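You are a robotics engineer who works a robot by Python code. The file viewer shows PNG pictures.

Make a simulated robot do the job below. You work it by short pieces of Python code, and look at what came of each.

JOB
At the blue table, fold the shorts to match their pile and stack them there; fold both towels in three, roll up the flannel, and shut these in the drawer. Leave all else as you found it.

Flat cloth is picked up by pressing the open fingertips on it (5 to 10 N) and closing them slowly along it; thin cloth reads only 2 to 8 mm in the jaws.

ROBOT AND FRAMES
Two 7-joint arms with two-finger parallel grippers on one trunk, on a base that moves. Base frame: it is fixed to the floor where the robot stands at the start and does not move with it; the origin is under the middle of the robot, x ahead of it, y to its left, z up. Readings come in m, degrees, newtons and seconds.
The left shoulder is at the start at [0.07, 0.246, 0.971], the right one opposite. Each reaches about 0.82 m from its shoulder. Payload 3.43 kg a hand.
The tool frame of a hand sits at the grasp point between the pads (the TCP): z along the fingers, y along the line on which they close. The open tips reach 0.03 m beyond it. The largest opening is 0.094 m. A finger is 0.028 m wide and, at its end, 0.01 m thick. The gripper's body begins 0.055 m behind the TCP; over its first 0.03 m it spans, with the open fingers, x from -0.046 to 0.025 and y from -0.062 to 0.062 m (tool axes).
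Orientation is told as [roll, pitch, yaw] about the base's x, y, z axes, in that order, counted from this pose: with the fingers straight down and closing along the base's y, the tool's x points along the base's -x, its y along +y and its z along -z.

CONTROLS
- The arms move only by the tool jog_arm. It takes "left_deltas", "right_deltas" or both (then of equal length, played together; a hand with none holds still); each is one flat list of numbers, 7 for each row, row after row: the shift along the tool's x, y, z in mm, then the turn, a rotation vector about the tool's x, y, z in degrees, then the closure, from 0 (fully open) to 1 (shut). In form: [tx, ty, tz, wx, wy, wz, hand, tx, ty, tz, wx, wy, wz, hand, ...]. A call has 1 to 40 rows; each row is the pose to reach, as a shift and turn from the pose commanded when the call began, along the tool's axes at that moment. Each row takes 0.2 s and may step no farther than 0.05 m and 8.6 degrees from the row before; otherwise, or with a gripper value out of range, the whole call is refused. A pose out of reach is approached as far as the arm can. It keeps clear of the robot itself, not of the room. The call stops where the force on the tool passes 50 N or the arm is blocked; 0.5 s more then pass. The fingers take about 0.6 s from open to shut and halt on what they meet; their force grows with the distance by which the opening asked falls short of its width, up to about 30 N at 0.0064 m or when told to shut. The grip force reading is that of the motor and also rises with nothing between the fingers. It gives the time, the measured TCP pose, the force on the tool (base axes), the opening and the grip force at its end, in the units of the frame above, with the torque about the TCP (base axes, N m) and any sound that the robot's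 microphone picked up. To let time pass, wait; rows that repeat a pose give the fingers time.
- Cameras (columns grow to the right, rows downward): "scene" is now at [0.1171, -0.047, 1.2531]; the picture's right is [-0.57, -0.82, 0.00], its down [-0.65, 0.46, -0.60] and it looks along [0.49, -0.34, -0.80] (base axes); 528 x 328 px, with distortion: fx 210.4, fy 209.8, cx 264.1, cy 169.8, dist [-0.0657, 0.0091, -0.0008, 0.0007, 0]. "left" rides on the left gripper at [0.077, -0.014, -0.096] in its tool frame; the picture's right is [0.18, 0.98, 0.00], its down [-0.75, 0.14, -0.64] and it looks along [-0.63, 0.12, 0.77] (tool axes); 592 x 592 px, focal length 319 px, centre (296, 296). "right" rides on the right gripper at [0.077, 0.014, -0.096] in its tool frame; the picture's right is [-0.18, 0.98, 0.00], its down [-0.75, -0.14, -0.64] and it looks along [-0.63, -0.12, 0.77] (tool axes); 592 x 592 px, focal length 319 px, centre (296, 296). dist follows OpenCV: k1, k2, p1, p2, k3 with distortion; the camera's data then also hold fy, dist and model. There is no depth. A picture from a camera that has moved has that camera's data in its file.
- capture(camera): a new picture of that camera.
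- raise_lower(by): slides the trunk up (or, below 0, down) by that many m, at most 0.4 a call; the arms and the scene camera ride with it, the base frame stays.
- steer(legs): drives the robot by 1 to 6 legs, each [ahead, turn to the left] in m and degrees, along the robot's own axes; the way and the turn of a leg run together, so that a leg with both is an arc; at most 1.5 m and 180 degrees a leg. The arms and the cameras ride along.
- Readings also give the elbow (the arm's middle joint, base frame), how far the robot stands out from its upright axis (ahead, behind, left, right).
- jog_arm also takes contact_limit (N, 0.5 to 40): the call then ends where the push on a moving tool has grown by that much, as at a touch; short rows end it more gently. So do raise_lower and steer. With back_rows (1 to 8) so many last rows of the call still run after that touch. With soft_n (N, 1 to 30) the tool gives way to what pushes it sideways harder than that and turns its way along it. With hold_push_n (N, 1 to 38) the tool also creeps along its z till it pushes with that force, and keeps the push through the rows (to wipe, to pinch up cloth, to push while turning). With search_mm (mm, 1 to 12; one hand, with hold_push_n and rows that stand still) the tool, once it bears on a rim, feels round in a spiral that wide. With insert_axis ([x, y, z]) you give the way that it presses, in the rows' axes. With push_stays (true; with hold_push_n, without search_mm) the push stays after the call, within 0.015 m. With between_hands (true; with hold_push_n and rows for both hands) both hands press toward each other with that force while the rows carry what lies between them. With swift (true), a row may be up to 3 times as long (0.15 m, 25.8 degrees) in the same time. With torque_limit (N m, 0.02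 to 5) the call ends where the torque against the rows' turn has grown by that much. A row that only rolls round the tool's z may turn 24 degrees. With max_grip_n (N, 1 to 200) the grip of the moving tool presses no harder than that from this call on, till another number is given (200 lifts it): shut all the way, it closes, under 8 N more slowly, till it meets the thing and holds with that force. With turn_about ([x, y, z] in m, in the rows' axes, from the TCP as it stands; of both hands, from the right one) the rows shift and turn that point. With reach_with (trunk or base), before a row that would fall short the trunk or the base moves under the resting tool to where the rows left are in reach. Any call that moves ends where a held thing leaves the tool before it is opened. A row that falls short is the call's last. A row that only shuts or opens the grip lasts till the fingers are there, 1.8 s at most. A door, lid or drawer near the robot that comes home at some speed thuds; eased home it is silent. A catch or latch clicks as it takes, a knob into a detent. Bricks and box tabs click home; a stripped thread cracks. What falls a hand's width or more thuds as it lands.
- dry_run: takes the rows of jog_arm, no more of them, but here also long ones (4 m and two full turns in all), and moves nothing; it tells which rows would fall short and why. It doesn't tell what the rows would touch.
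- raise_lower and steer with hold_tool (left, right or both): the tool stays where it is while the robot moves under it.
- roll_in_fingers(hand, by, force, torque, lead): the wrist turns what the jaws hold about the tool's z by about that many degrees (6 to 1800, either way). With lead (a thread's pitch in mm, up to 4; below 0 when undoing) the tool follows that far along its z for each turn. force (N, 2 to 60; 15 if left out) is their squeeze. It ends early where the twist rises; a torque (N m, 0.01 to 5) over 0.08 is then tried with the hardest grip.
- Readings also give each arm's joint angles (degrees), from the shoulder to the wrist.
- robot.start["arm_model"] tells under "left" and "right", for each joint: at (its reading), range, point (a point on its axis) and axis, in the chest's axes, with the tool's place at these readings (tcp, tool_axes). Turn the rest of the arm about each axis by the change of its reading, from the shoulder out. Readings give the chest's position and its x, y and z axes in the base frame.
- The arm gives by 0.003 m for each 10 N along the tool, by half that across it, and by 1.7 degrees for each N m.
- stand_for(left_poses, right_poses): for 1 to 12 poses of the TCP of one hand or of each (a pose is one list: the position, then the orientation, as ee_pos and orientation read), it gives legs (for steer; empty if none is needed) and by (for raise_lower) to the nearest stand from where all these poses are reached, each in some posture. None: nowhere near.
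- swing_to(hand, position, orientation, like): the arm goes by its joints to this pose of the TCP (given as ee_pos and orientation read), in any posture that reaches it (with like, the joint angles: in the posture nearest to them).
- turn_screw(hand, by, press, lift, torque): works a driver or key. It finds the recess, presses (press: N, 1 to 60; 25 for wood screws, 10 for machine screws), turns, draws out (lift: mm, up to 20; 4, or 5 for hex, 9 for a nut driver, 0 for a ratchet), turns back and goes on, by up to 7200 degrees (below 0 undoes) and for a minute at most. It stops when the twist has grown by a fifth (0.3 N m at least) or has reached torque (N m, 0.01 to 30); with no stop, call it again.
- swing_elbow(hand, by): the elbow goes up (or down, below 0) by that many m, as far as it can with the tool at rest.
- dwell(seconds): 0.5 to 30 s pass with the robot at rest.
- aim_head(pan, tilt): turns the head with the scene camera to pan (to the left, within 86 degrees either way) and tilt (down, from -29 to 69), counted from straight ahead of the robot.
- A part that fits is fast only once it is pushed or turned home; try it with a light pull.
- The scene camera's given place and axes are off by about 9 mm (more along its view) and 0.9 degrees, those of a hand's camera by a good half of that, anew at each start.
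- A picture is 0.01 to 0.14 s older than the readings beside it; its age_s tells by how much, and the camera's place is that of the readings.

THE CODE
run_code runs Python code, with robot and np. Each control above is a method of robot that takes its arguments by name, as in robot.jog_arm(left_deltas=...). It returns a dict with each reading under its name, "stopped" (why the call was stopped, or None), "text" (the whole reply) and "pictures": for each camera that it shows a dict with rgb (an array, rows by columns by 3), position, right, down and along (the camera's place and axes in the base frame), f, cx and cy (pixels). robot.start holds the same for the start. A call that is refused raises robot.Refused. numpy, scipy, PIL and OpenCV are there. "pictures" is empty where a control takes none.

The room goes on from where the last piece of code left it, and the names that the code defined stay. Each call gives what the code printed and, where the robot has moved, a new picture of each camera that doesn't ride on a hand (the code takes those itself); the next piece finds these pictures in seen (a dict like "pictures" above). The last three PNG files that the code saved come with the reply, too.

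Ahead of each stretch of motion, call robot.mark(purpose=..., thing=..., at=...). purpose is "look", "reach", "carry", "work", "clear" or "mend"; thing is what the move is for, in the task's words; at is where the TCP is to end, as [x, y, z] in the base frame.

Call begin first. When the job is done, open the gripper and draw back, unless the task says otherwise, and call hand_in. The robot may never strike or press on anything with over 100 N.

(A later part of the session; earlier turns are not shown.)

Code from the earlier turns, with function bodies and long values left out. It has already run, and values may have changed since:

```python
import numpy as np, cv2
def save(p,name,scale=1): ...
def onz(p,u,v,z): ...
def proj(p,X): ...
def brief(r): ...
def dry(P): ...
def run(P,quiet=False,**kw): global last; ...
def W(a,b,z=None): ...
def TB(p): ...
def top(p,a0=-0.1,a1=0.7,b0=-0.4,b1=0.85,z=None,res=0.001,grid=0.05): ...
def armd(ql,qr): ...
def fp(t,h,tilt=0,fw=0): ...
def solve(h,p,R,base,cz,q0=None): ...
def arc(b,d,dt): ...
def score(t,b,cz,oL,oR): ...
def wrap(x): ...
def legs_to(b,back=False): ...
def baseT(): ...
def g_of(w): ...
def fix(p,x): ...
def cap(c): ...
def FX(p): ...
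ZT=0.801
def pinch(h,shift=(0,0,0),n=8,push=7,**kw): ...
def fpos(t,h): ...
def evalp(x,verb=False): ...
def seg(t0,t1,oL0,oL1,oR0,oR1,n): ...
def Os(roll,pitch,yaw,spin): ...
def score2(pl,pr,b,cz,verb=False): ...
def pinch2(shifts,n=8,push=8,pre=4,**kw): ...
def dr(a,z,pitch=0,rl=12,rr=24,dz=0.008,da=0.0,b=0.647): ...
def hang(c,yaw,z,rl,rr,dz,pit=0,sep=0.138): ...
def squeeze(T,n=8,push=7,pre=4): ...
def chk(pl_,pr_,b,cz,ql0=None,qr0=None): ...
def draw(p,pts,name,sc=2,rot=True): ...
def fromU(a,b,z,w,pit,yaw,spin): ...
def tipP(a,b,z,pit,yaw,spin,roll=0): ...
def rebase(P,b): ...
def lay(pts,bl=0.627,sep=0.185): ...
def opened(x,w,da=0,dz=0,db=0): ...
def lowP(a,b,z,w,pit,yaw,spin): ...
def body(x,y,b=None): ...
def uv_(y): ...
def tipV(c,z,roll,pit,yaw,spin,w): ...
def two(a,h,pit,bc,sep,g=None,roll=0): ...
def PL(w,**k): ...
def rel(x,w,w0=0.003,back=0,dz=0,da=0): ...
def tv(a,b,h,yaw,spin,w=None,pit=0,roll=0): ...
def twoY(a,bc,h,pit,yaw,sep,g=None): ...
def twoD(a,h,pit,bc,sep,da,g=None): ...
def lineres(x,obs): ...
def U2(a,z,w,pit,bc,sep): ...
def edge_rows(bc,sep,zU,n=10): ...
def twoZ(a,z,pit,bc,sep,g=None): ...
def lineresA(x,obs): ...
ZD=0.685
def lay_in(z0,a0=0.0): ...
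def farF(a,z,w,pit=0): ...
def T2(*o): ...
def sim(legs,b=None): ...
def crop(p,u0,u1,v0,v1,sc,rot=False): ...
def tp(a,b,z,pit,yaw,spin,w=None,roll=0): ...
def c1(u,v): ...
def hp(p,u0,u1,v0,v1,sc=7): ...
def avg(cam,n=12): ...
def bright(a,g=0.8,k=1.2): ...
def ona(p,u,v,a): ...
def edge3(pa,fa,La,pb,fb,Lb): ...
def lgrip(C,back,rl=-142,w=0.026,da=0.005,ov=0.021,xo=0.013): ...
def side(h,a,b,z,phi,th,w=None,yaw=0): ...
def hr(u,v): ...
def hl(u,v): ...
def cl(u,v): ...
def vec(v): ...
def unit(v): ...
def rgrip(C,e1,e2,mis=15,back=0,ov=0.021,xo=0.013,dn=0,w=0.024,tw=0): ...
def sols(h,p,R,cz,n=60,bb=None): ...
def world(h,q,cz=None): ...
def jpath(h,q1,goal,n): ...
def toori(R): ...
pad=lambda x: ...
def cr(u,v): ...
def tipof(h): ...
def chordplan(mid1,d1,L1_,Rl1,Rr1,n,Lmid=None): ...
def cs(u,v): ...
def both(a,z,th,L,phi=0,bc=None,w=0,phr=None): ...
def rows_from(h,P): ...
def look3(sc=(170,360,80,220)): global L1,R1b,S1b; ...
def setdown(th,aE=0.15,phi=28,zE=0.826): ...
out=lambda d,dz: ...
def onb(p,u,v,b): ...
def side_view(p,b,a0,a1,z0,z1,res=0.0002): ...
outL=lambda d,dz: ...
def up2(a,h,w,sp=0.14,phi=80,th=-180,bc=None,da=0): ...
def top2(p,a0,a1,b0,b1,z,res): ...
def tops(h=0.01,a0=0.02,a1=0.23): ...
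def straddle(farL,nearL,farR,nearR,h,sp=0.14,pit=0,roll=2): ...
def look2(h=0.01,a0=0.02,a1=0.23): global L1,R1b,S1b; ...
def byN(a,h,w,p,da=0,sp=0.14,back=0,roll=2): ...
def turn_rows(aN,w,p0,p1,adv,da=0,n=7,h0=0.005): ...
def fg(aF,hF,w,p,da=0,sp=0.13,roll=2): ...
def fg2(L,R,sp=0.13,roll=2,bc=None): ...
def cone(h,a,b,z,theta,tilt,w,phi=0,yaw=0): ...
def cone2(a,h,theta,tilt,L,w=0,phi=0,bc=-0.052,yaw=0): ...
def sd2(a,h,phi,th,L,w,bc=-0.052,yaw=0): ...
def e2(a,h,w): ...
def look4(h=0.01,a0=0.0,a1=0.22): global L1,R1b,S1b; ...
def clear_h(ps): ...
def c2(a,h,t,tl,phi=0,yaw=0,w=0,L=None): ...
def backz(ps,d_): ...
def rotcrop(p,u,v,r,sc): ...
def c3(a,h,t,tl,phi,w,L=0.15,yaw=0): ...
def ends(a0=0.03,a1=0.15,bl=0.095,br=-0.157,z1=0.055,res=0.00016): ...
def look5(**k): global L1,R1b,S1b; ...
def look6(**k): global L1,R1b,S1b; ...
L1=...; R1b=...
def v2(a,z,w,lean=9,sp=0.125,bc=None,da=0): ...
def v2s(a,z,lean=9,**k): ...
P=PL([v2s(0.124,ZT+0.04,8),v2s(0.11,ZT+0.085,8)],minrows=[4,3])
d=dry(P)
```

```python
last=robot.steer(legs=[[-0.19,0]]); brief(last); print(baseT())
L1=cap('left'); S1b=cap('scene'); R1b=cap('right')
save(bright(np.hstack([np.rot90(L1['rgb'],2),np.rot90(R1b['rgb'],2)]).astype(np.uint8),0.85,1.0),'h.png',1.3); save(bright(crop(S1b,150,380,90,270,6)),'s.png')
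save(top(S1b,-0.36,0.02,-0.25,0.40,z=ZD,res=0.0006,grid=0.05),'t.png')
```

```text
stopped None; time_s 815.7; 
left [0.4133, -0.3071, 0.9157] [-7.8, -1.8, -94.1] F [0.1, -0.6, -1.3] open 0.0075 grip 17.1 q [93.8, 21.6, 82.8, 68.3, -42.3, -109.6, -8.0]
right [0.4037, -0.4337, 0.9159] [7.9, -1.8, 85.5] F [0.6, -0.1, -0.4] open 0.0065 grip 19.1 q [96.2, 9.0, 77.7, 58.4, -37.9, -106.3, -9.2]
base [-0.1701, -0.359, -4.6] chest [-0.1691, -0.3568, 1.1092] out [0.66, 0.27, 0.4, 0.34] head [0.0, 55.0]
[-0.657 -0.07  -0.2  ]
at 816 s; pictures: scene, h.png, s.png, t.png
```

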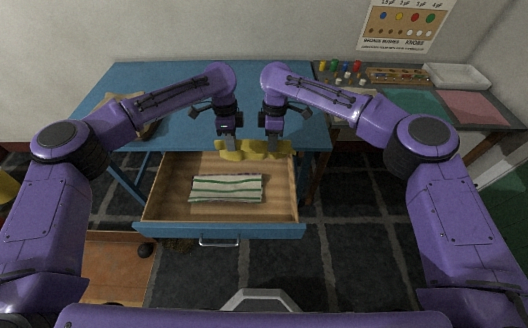

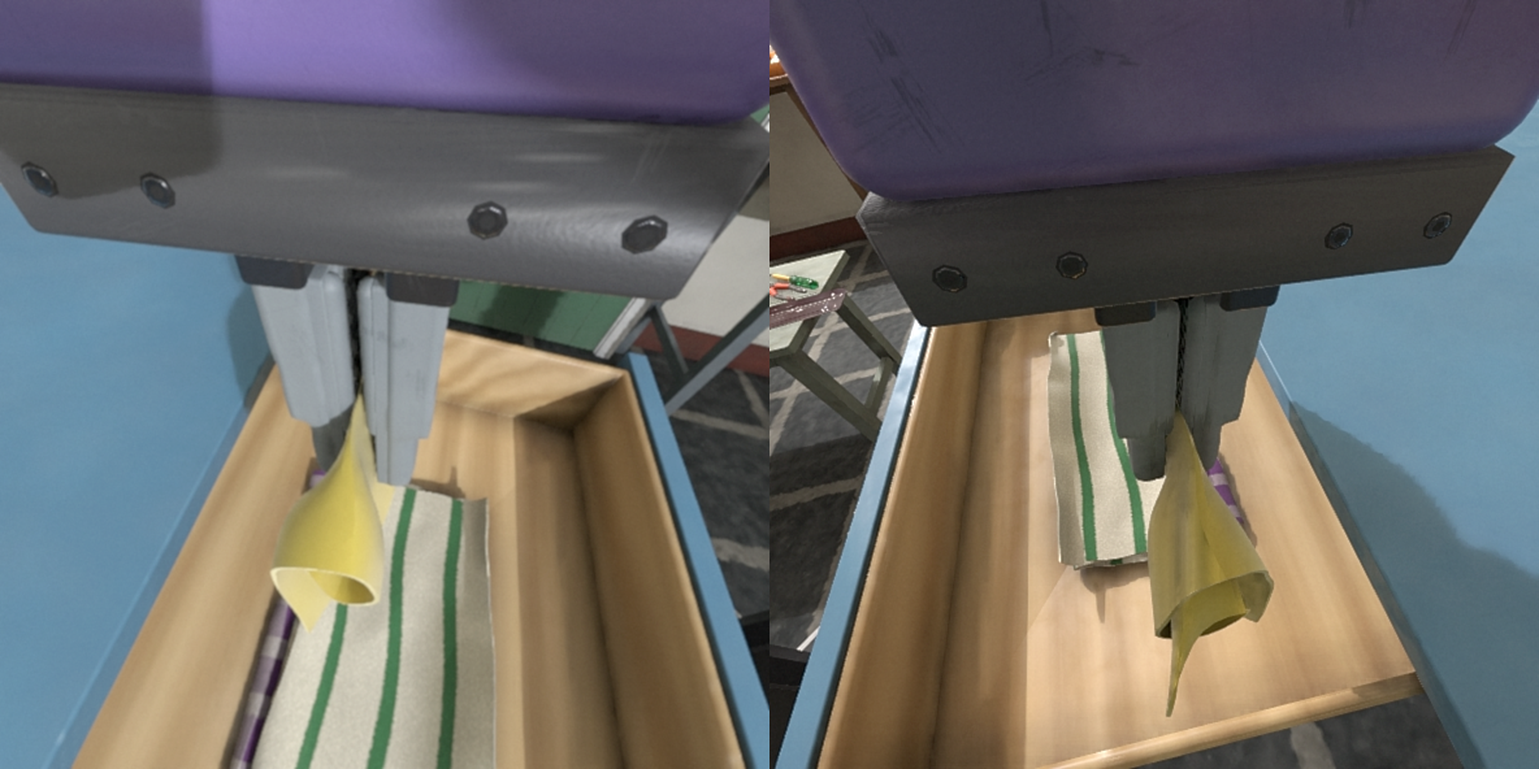

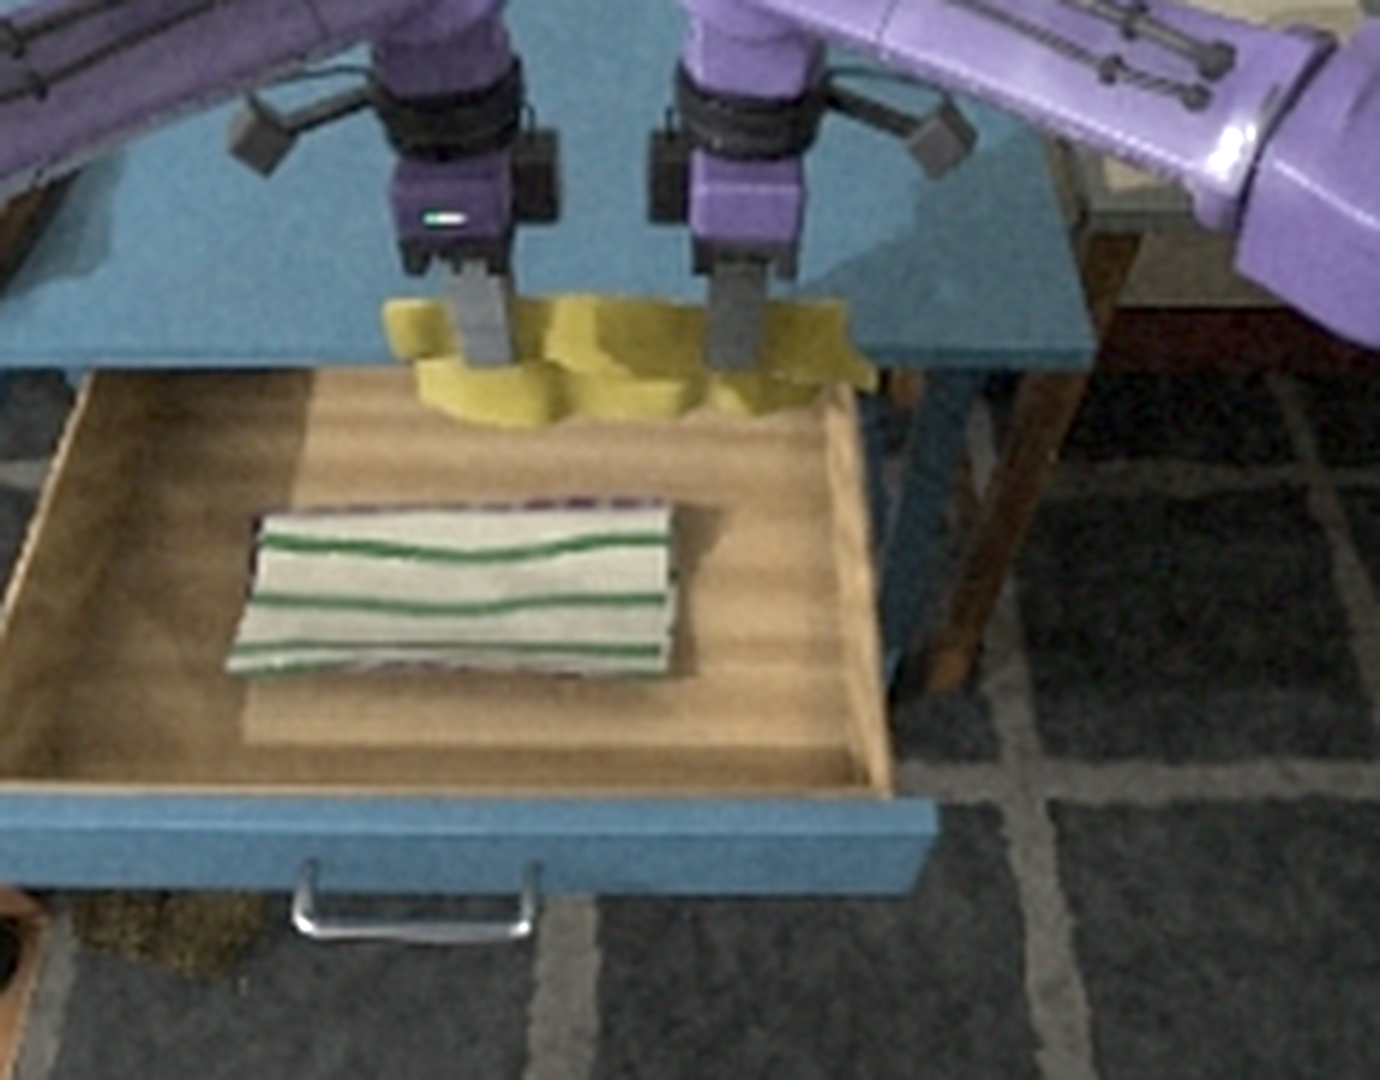

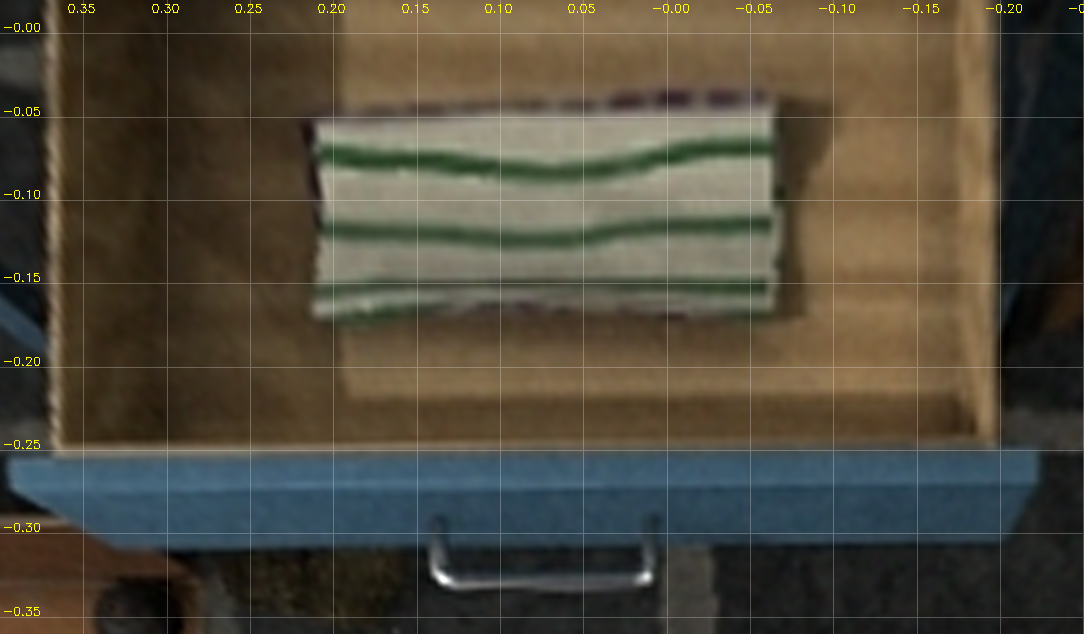

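```python
fL=lambda x,y:(591-x/1.3,591-y/1.3); fR=lambda x,y:(591-(x-770)/1.3,591-y/1.3)
for z in (0.770,0.775,0.782):
    print(z,'inner top',[TB(onz(L1,*fL(*q),z))[:2] for q in ((626,372),(745,765))],[TB(onz(R1b,*fR(*q),z))[:2] for q in ((930,330),(842,765))],'scene',TB(onz(S1b,150+450/6,90+788/6,z))[:2])
    print('   blue outer',[TB(onz(L1,*fL(*q),z))[:2] for q in ((644,356),(768,640))],[TB(onz(R1b,*fR(*q),z))[:2] for q in ((912,328),(788,765))],'scene',TB(onz(S1b,150+450/6,90+832/6,z))[:2])
print('floor/wall',[TB(onz(L1,*fL(*q),ZD))[:2] for q in ((574,432),(628,765))],[TB(onz(R1b,*fR(*q),ZD))[:2] for q in ((980,340),(932,765))])
print('towel near',[TB(onz(L1,*fL(*q),ZD+0.016))[:2] for q in ((487,502),(491,620),(494,765))],[TB(onz(R1b,*fR(*q),ZD+0.016))[:2] for q in ((1050,340),(1054,450),(1060,562))])
BD2=0.06
def body_pts(ps):
    p,R=ps[0],ps[1]; q=[TB(p+R@np.array(v)) for v in [(x,y,-0.055) for x in (-0.046,0.025) for y in (-0.064,0.064)]]; q=np.array(q); k=np.argmin(q[:,0]); return np.round(q[k,[0,2]],3)
way=[v2s(-0.16,0.86,8,bc=0.01),v2s(-0.235,0.80,8,bc=0.05),v2s(-0.252,ZD+0.062,8,bc=BD2)]
dn=[v2s(-0.250,ZD+0.046,8,bc=BD2),v2s(-0.232,ZD+0.024,8,bc=BD2),v2s(-0.219,ZD+0.012,8,bc=BD2)]
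print([body_pts(l) for l,r in way+dn]); d=dry(PL(way+dn))
```

```text
0.77 inner top [array([-0.281, -0.184]), array([-0.285,  0.074])] [array([-0.287,  0.174]), array([-0.27 , -0.159])] scene [-0.281  0.044]
   blue outer [array([-0.304, -0.213]), array([-0.322,  0.015])] [array([-0.308,  0.185]), array([-0.298, -0.154])] scene [-0.304  0.041]
0.775 inner top [array([-0.277, -0.178]), array([-0.281,  0.075])] [array([-0.283,  0.167]), array([-0.266, -0.159])] scene [-0.283  0.043]
   blue outer [array([-0.299, -0.206]), array([-0.317,  0.017])] [array([-0.304,  0.177]), array([-0.294, -0.154])] scene [-0.306  0.04 ]
0.782 inner top [array([-0.271, -0.169]), array([-0.275,  0.076])] [array([-0.277,  0.156]), array([-0.26, -0.16])] scene [-0.285  0.041]
   blue outer [array([-0.293, -0.196]), array([-0.309,  0.02 ])] [array([-0.297,  0.167]), array([-0.288, -0.155])] scene [-0.308  0.039]
floor/wall [array([-0.276, -0.176]), array([-0.279,  0.078])] [array([-0.284,  0.25 ]), array([-0.273, -0.161])]
towel near [array([-0.182, -0.066]), array([-0.186,  0.021]), array([-0.189,  0.095])] [array([-0.186,  0.198]), array([-0.184,  0.043]), array([-0.182, -0.061])]
[array([-0.212,  0.952]), array([-0.287,  0.892]), array([-0.304,  0.839]), array([-0.302,  0.823]), array([-0.284,  0.801]), array([-0.271,  0.789])]
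DRY 11 rows: every row is in reach
at 816 s; pictures: scene
```

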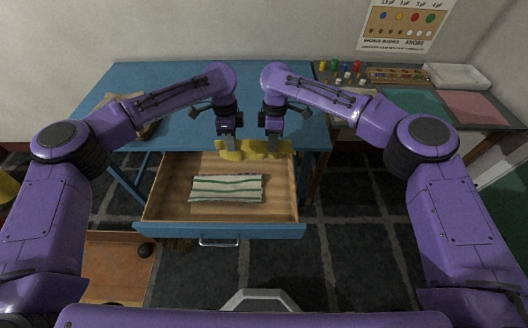

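```python
way=[v2s(-0.15,0.872,8,bc=0.005),v2s(-0.215,0.835,8,bc=0.045),v2s(-0.238,0.785,8,bc=BD2),v2s(-0.249,ZD+0.056,8,bc=BD2)]
P=PL(way,step=0.025); d=dry(P)
if 'short' not in d['text']:
    robot.mark(purpose='carry',thing='flannel',at=[float(x) for x in dn[-1][0][0]])
    run(P); look3((170,330,140,260))
```

```text
DRY 13 rows: every row is in reach
stopped None; time_s 819.1; 
left [0.2557, -0.1979, 0.7702] [-8.2, -1.9, -94.0] F [0.4, -0.9, -0.7] open 0.0075 grip 17.6 q [80.8, 54.0, 75.0, 112.4, -69.9, -88.0, -4.6]
right [0.2457, -0.3249, 0.77] [8.0, -1.8, 85.5] F [0.1, 0.3, 0.2] open 0.0065 grip 18.8 q [86.9, 4.5, 68.6, 85.0, -59.6, -80.4, 10.5]
base [-0.1702, -0.359, -4.6] chest [-0.1679, -0.3568, 1.1094] out [0.49, 0.27, 0.54, 0.31] head [0.0, 55.0]
EXTRA ["left joints allow a turn about the tool's z of: [170.0, -180.0]", "right joints allow a turn about the tool's z of: [190.0, -190.0]"]
at 819 s; pictures: scene, h.png, s.png
```

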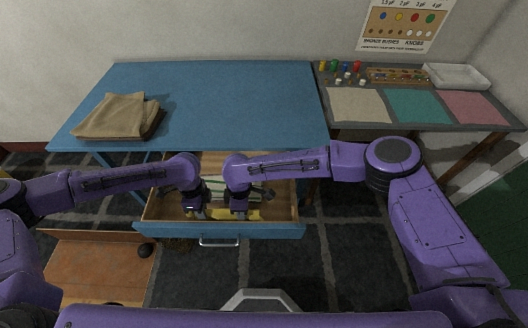

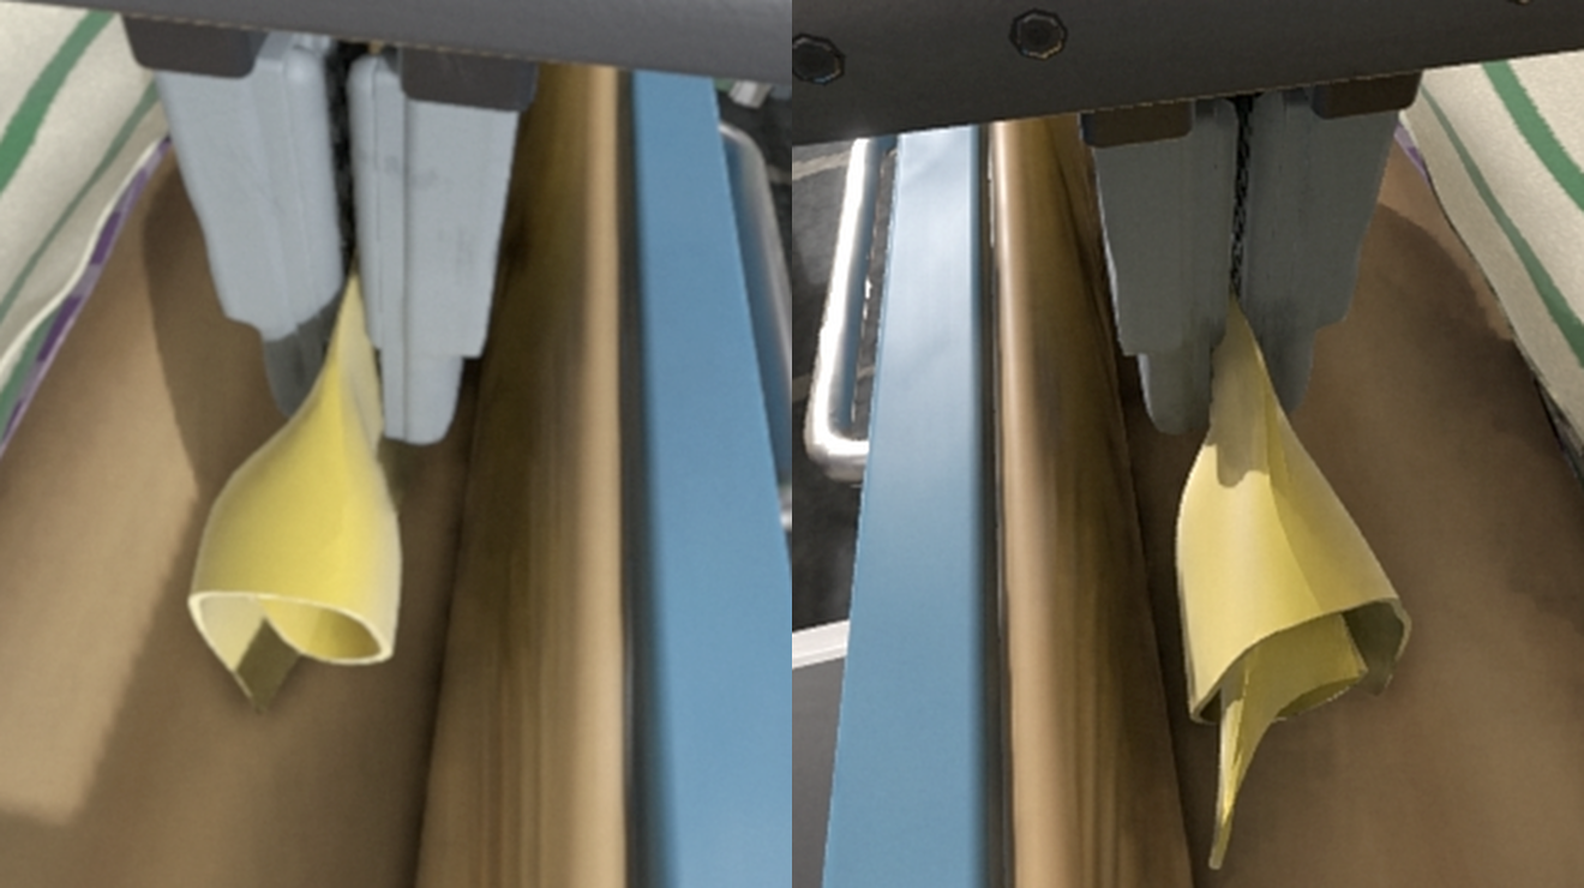

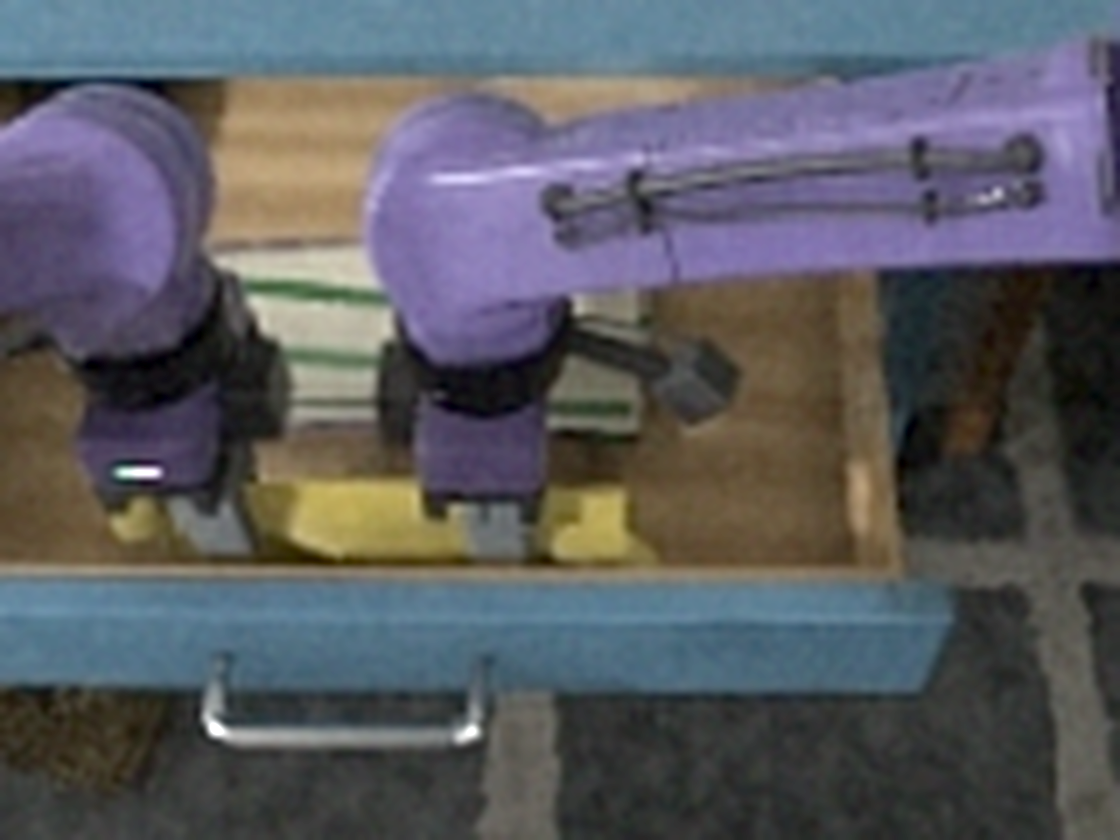

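```python
dn=[v2s(-0.2485,ZD+0.050,8,bc=BD2),v2s(-0.236,ZD+0.042,8,bc=BD2),v2s(-0.225,ZD+0.027,8,bc=BD2),v2s(-0.217,ZD+0.010,8,bc=BD2)]
print([body_pts(l) for l,r in dn])
P=PL(dn,step=0.006); d=dry(P)
if 'short' not in d['text']:
    run(P,contact_limit=6); look3((170,330,140,260))
```

```text
[array([-0.3  ,  0.827]), array([-0.288,  0.819]), array([-0.277,  0.804]), array([-0.269,  0.787])]
DRY 12 rows: every row is in reach
stopped None; time_s 822.2; 
left [0.2877, -0.2008, 0.7251] [-7.7, -1.9, -94.1] F [-0.1, -0.4, -0.6] open 0.0075 grip 17.7 q [75.4, 48.0, 75.8, 100.9, -73.3, -83.5, -11.1]
right [0.2776, -0.3264, 0.7258] [8.1, -2.3, 85.1] F [0.1, 0.6, 3.3] open 0.0065 grip 19.1 q [80.5, 1.1, 68.1, 72.4, -61.4, -78.7, 2.2]
base [-0.1702, -0.359, -4.6] chest [-0.1683, -0.3567, 1.1087] out [0.52, 0.27, 0.52, 0.31] head [0.0, 55.0]
EXTRA ["left joints allow a turn about the tool's z of: [160.0, -270.0]", "right joints allow a turn about the tool's z of: [200.0, -180.0]"]
at 822 s; pictures: scene, h.png, s.png
```

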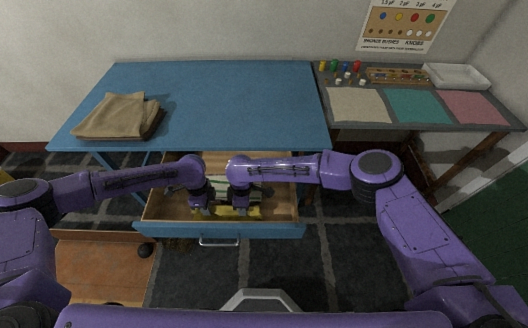

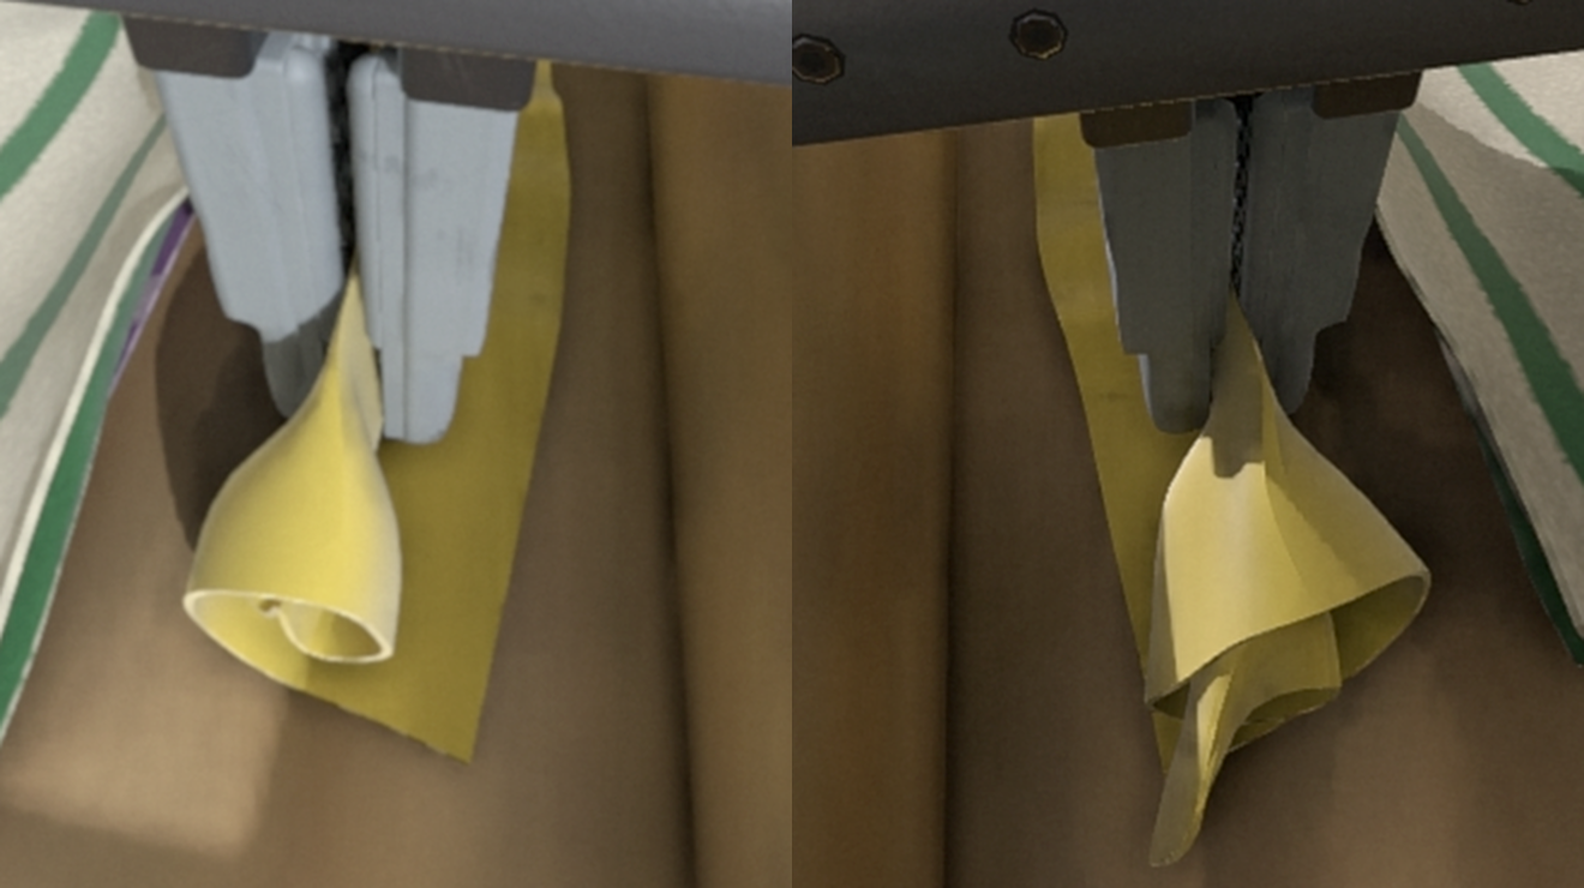

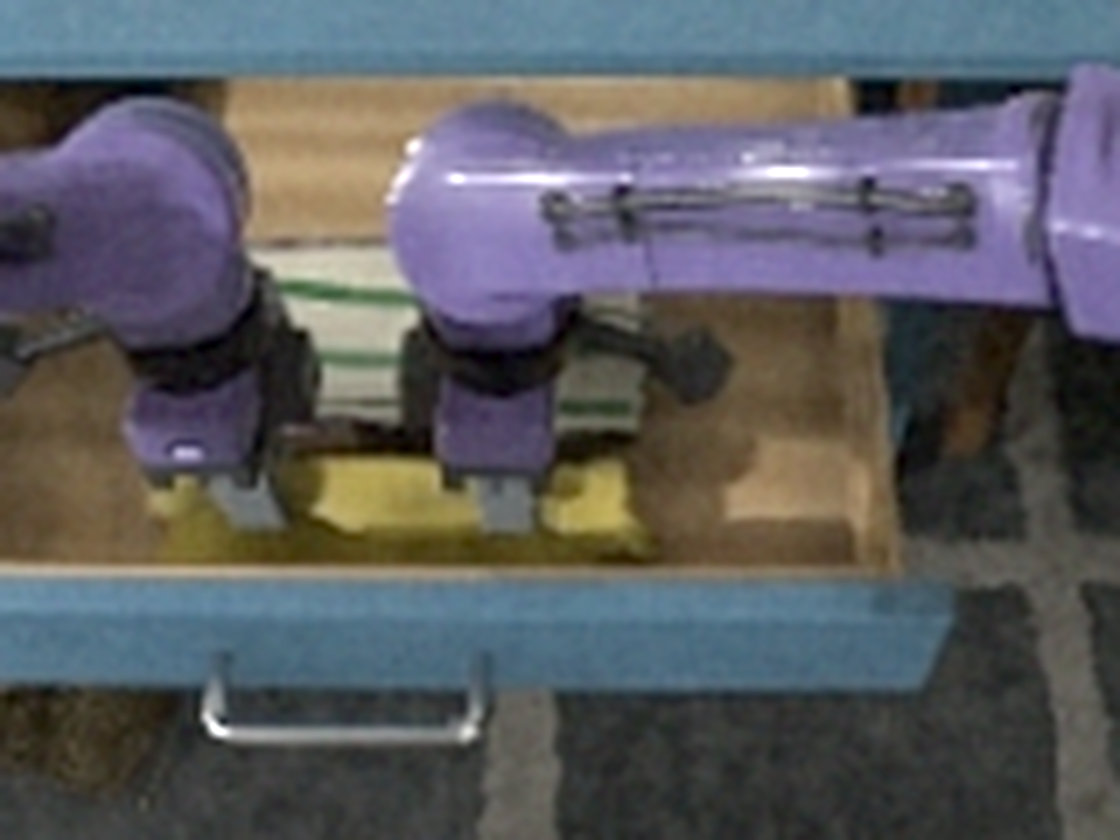

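```python
op=[v2(-0.219,ZD+0.0105,0.018,8,bc=BD2),v2(-0.228,ZD+0.012,0.054,7,bc=BD2),v2(-0.228,ZD+0.012,0.054,7,bc=BD2),v2(-0.224,ZD+0.065,0.054,7,bc=BD2),v2(-0.225,ZD+0.125,0.054,5,sp=0.16,bc=BD2)]
print([body_pts(l) for l,r in op])
P=PL(op,minrows=[2,6,2,5,3]); d=dry(P)
if 'short' not in d['text']:
    robot.mark(purpose='clear',thing='flannel',at=[float(x) for x in P['left'][-1][0]])
    run(P); look3((170,330,140,260))
    save(np.hstack([top2(L1,-0.29,-0.16,BD2-0.005,BD2+0.17,ZD+0.015,0.00022),top2(R1b,-0.29,-0.16,BD2-0.17,BD2+0.005,ZD+0.015,0.00022)]),'t.png')
```

```text
[array([-0.271,  0.788]), array([-0.281,  0.788]), array([-0.281,  0.788]), array([-0.277,  0.841]), array([-0.281,  0.899])]
DRY 18 rows: every row is in reach
stopped None; time_s 826.4; 
left [0.2793, -0.1826, 0.8398] [-5.1, -2.1, -94.1] F [-0.1, -0.4, -1.1] open 0.0544 grip 0.0 q [88.3, 58.4, 78.4, 114.9, -62.2, -95.2, -4.5]
right [0.2674, -0.3441, 0.8392] [4.8, -1.8, 85.4] F [0.2, -0.4, -0.2] open 0.0537 grip 0.1 q [95.4, 9.2, 71.3, 90.2, -54.7, -84.7, 11.8]
base [-0.1702, -0.359, -4.6] chest [-0.1678, -0.3568, 1.1101] out [0.5, 0.27, 0.55, 0.33] head [0.0, 55.0]
EXTRA ["left joints allow a turn about the tool's z of: [170.0, -270.0]", "right joints allow a turn about the tool's z of: [200.0, -200.0]"]
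at 826 s; pictures: scene, h.png, s.png, t.png
```

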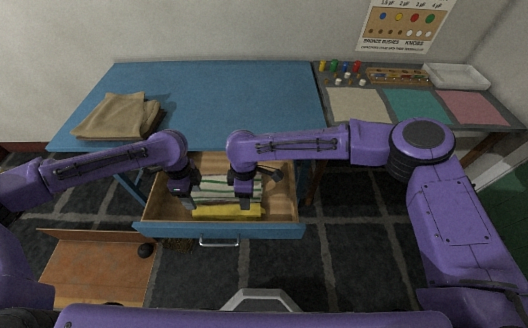

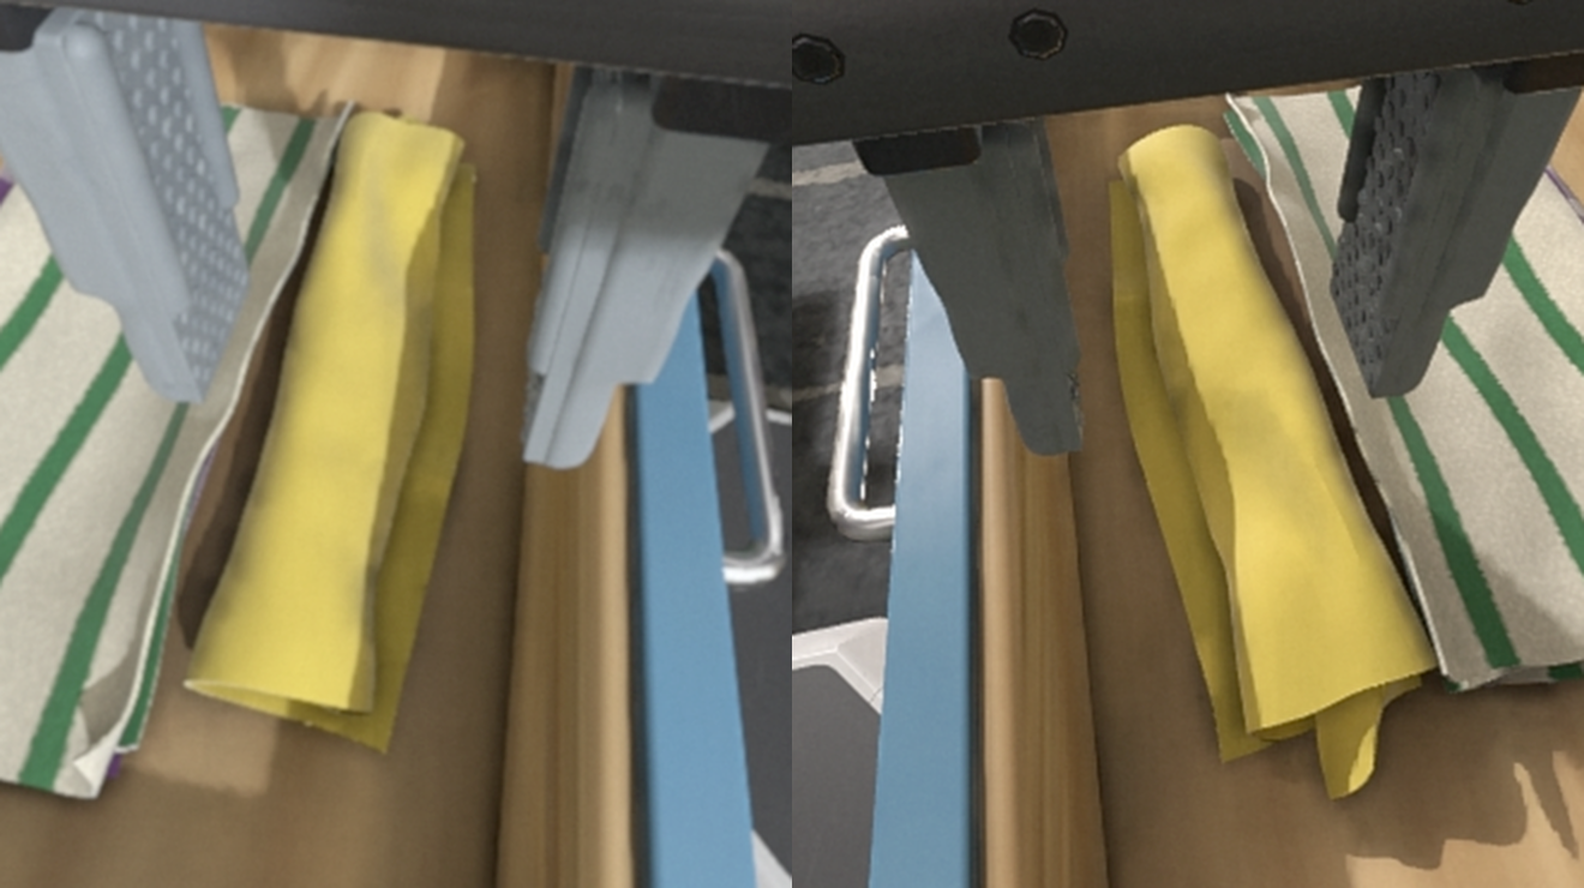

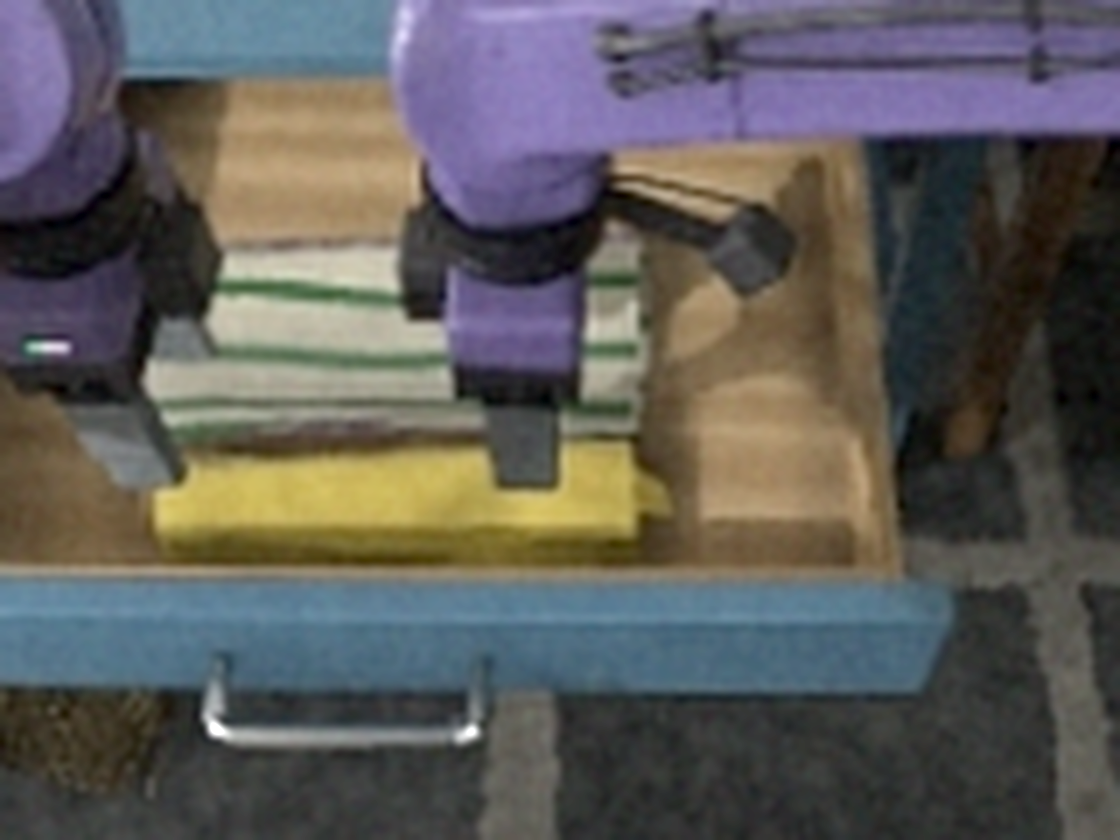

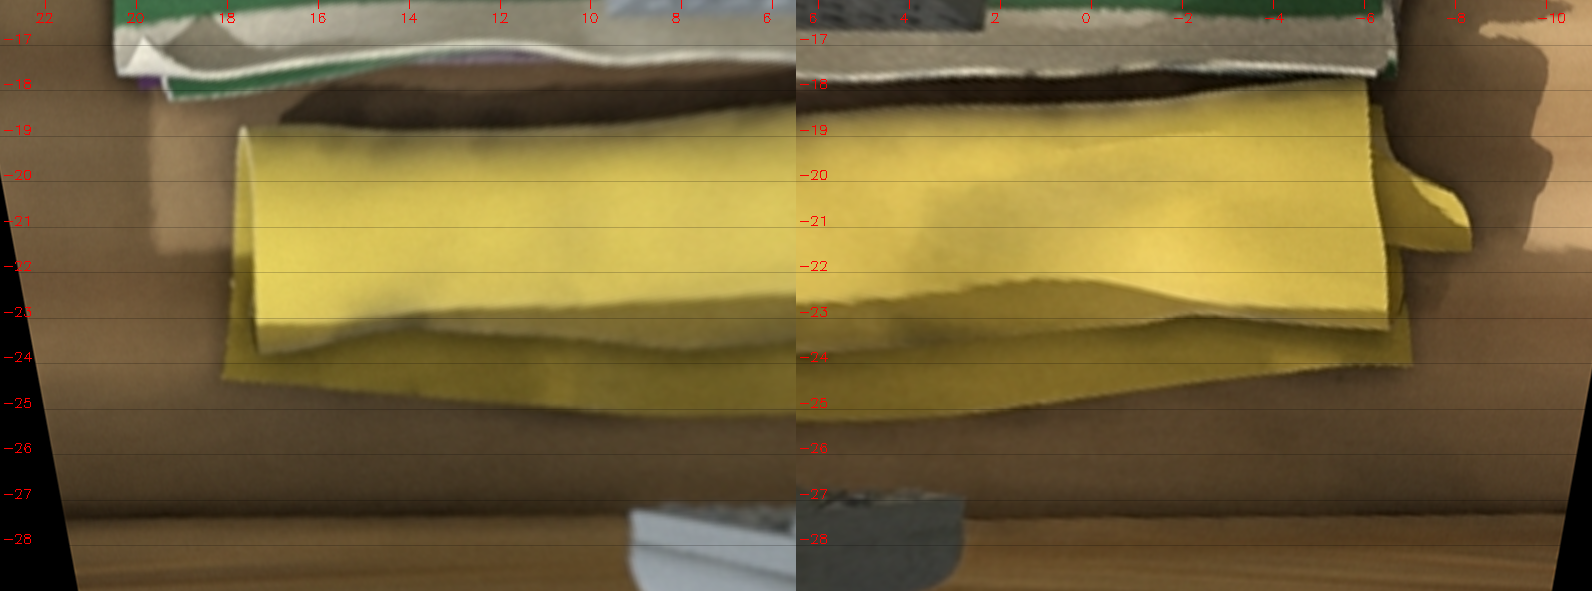

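```python
lk=[(side('left',-0.215,0.215,0.805,52,-180,0.054),side('right',-0.215,-0.095,0.805,52,-180,0.054))]
P=PL(lk); d=dry(P)
if 'short' not in d['text']:
    robot.mark(purpose='look',thing='flannel',at=[float(x) for x in P['left'][-1][0]])
    run(P)
    L1=cap('left'); S1b=cap('scene'); R1b=cap('right'); print(TB(L1['position']),TB(R1b['position']))
    atz=lambda p,a,b,z: proj(p,np.array([W(a,b,z)]))[0]
    print(atz(L1,-0.215,0.178,ZD+0.016),atz(R1b,-0.21,-0.063,ZD+0.016))
    save(bright(np.hstack([rotcrop(L1,*atz(L1,-0.215,0.178,ZD+0.016),75,5),rotcrop(R1b,*atz(R1b,-0.21,-0.063,ZD+0.016),75,5)]),0.6,1.05),'h.png'); save(bright(crop(S1b,170,330,140,260,7)),'s.png')
    save(bright(np.hstack([np.rot90(L1['rgb'],2),np.rot90(R1b['rgb'],2)]).astype(np.uint8),0.85,1.0),'t.png',1.3)
```

```text
DRY 5 rows: every row is in reach
stopped None; time_s 828.0; 
left [0.294, -0.0901, 0.828] [0.0, -38.0, -94.5] F [0.4, 1.1, 0.4] open 0.0544 grip 0.1 q [76.3, 81.6, 83.4, 105.3, -38.1, -70.1, -62.6]
right [0.2671, -0.4369, 0.8283] [0.0, -37.9, 85.6] F [0.7, -0.4, -0.2] open 0.0537 grip 0.1 q [77.5, 48.2, 82.1, 111.2, -68.6, -51.5, -23.1]
base [-0.1701, -0.359, -4.6] chest [-0.1676, -0.3566, 1.1099] out [0.5, 0.27, 0.59, 0.51] head [0.0, 55.0]
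EXTRA ["left joints allow a turn about the tool's z of: [110.0, -240.0]", "right joints allow a turn about the tool's z of: [300.0, -150.0]"]
[-0.23   0.35   0.856] [-0.233 -0.239  0.86 ]
[310.054 112.765] [269.025 115.742]
at 828 s; pictures: scene, h.png, s.png, t.png
```

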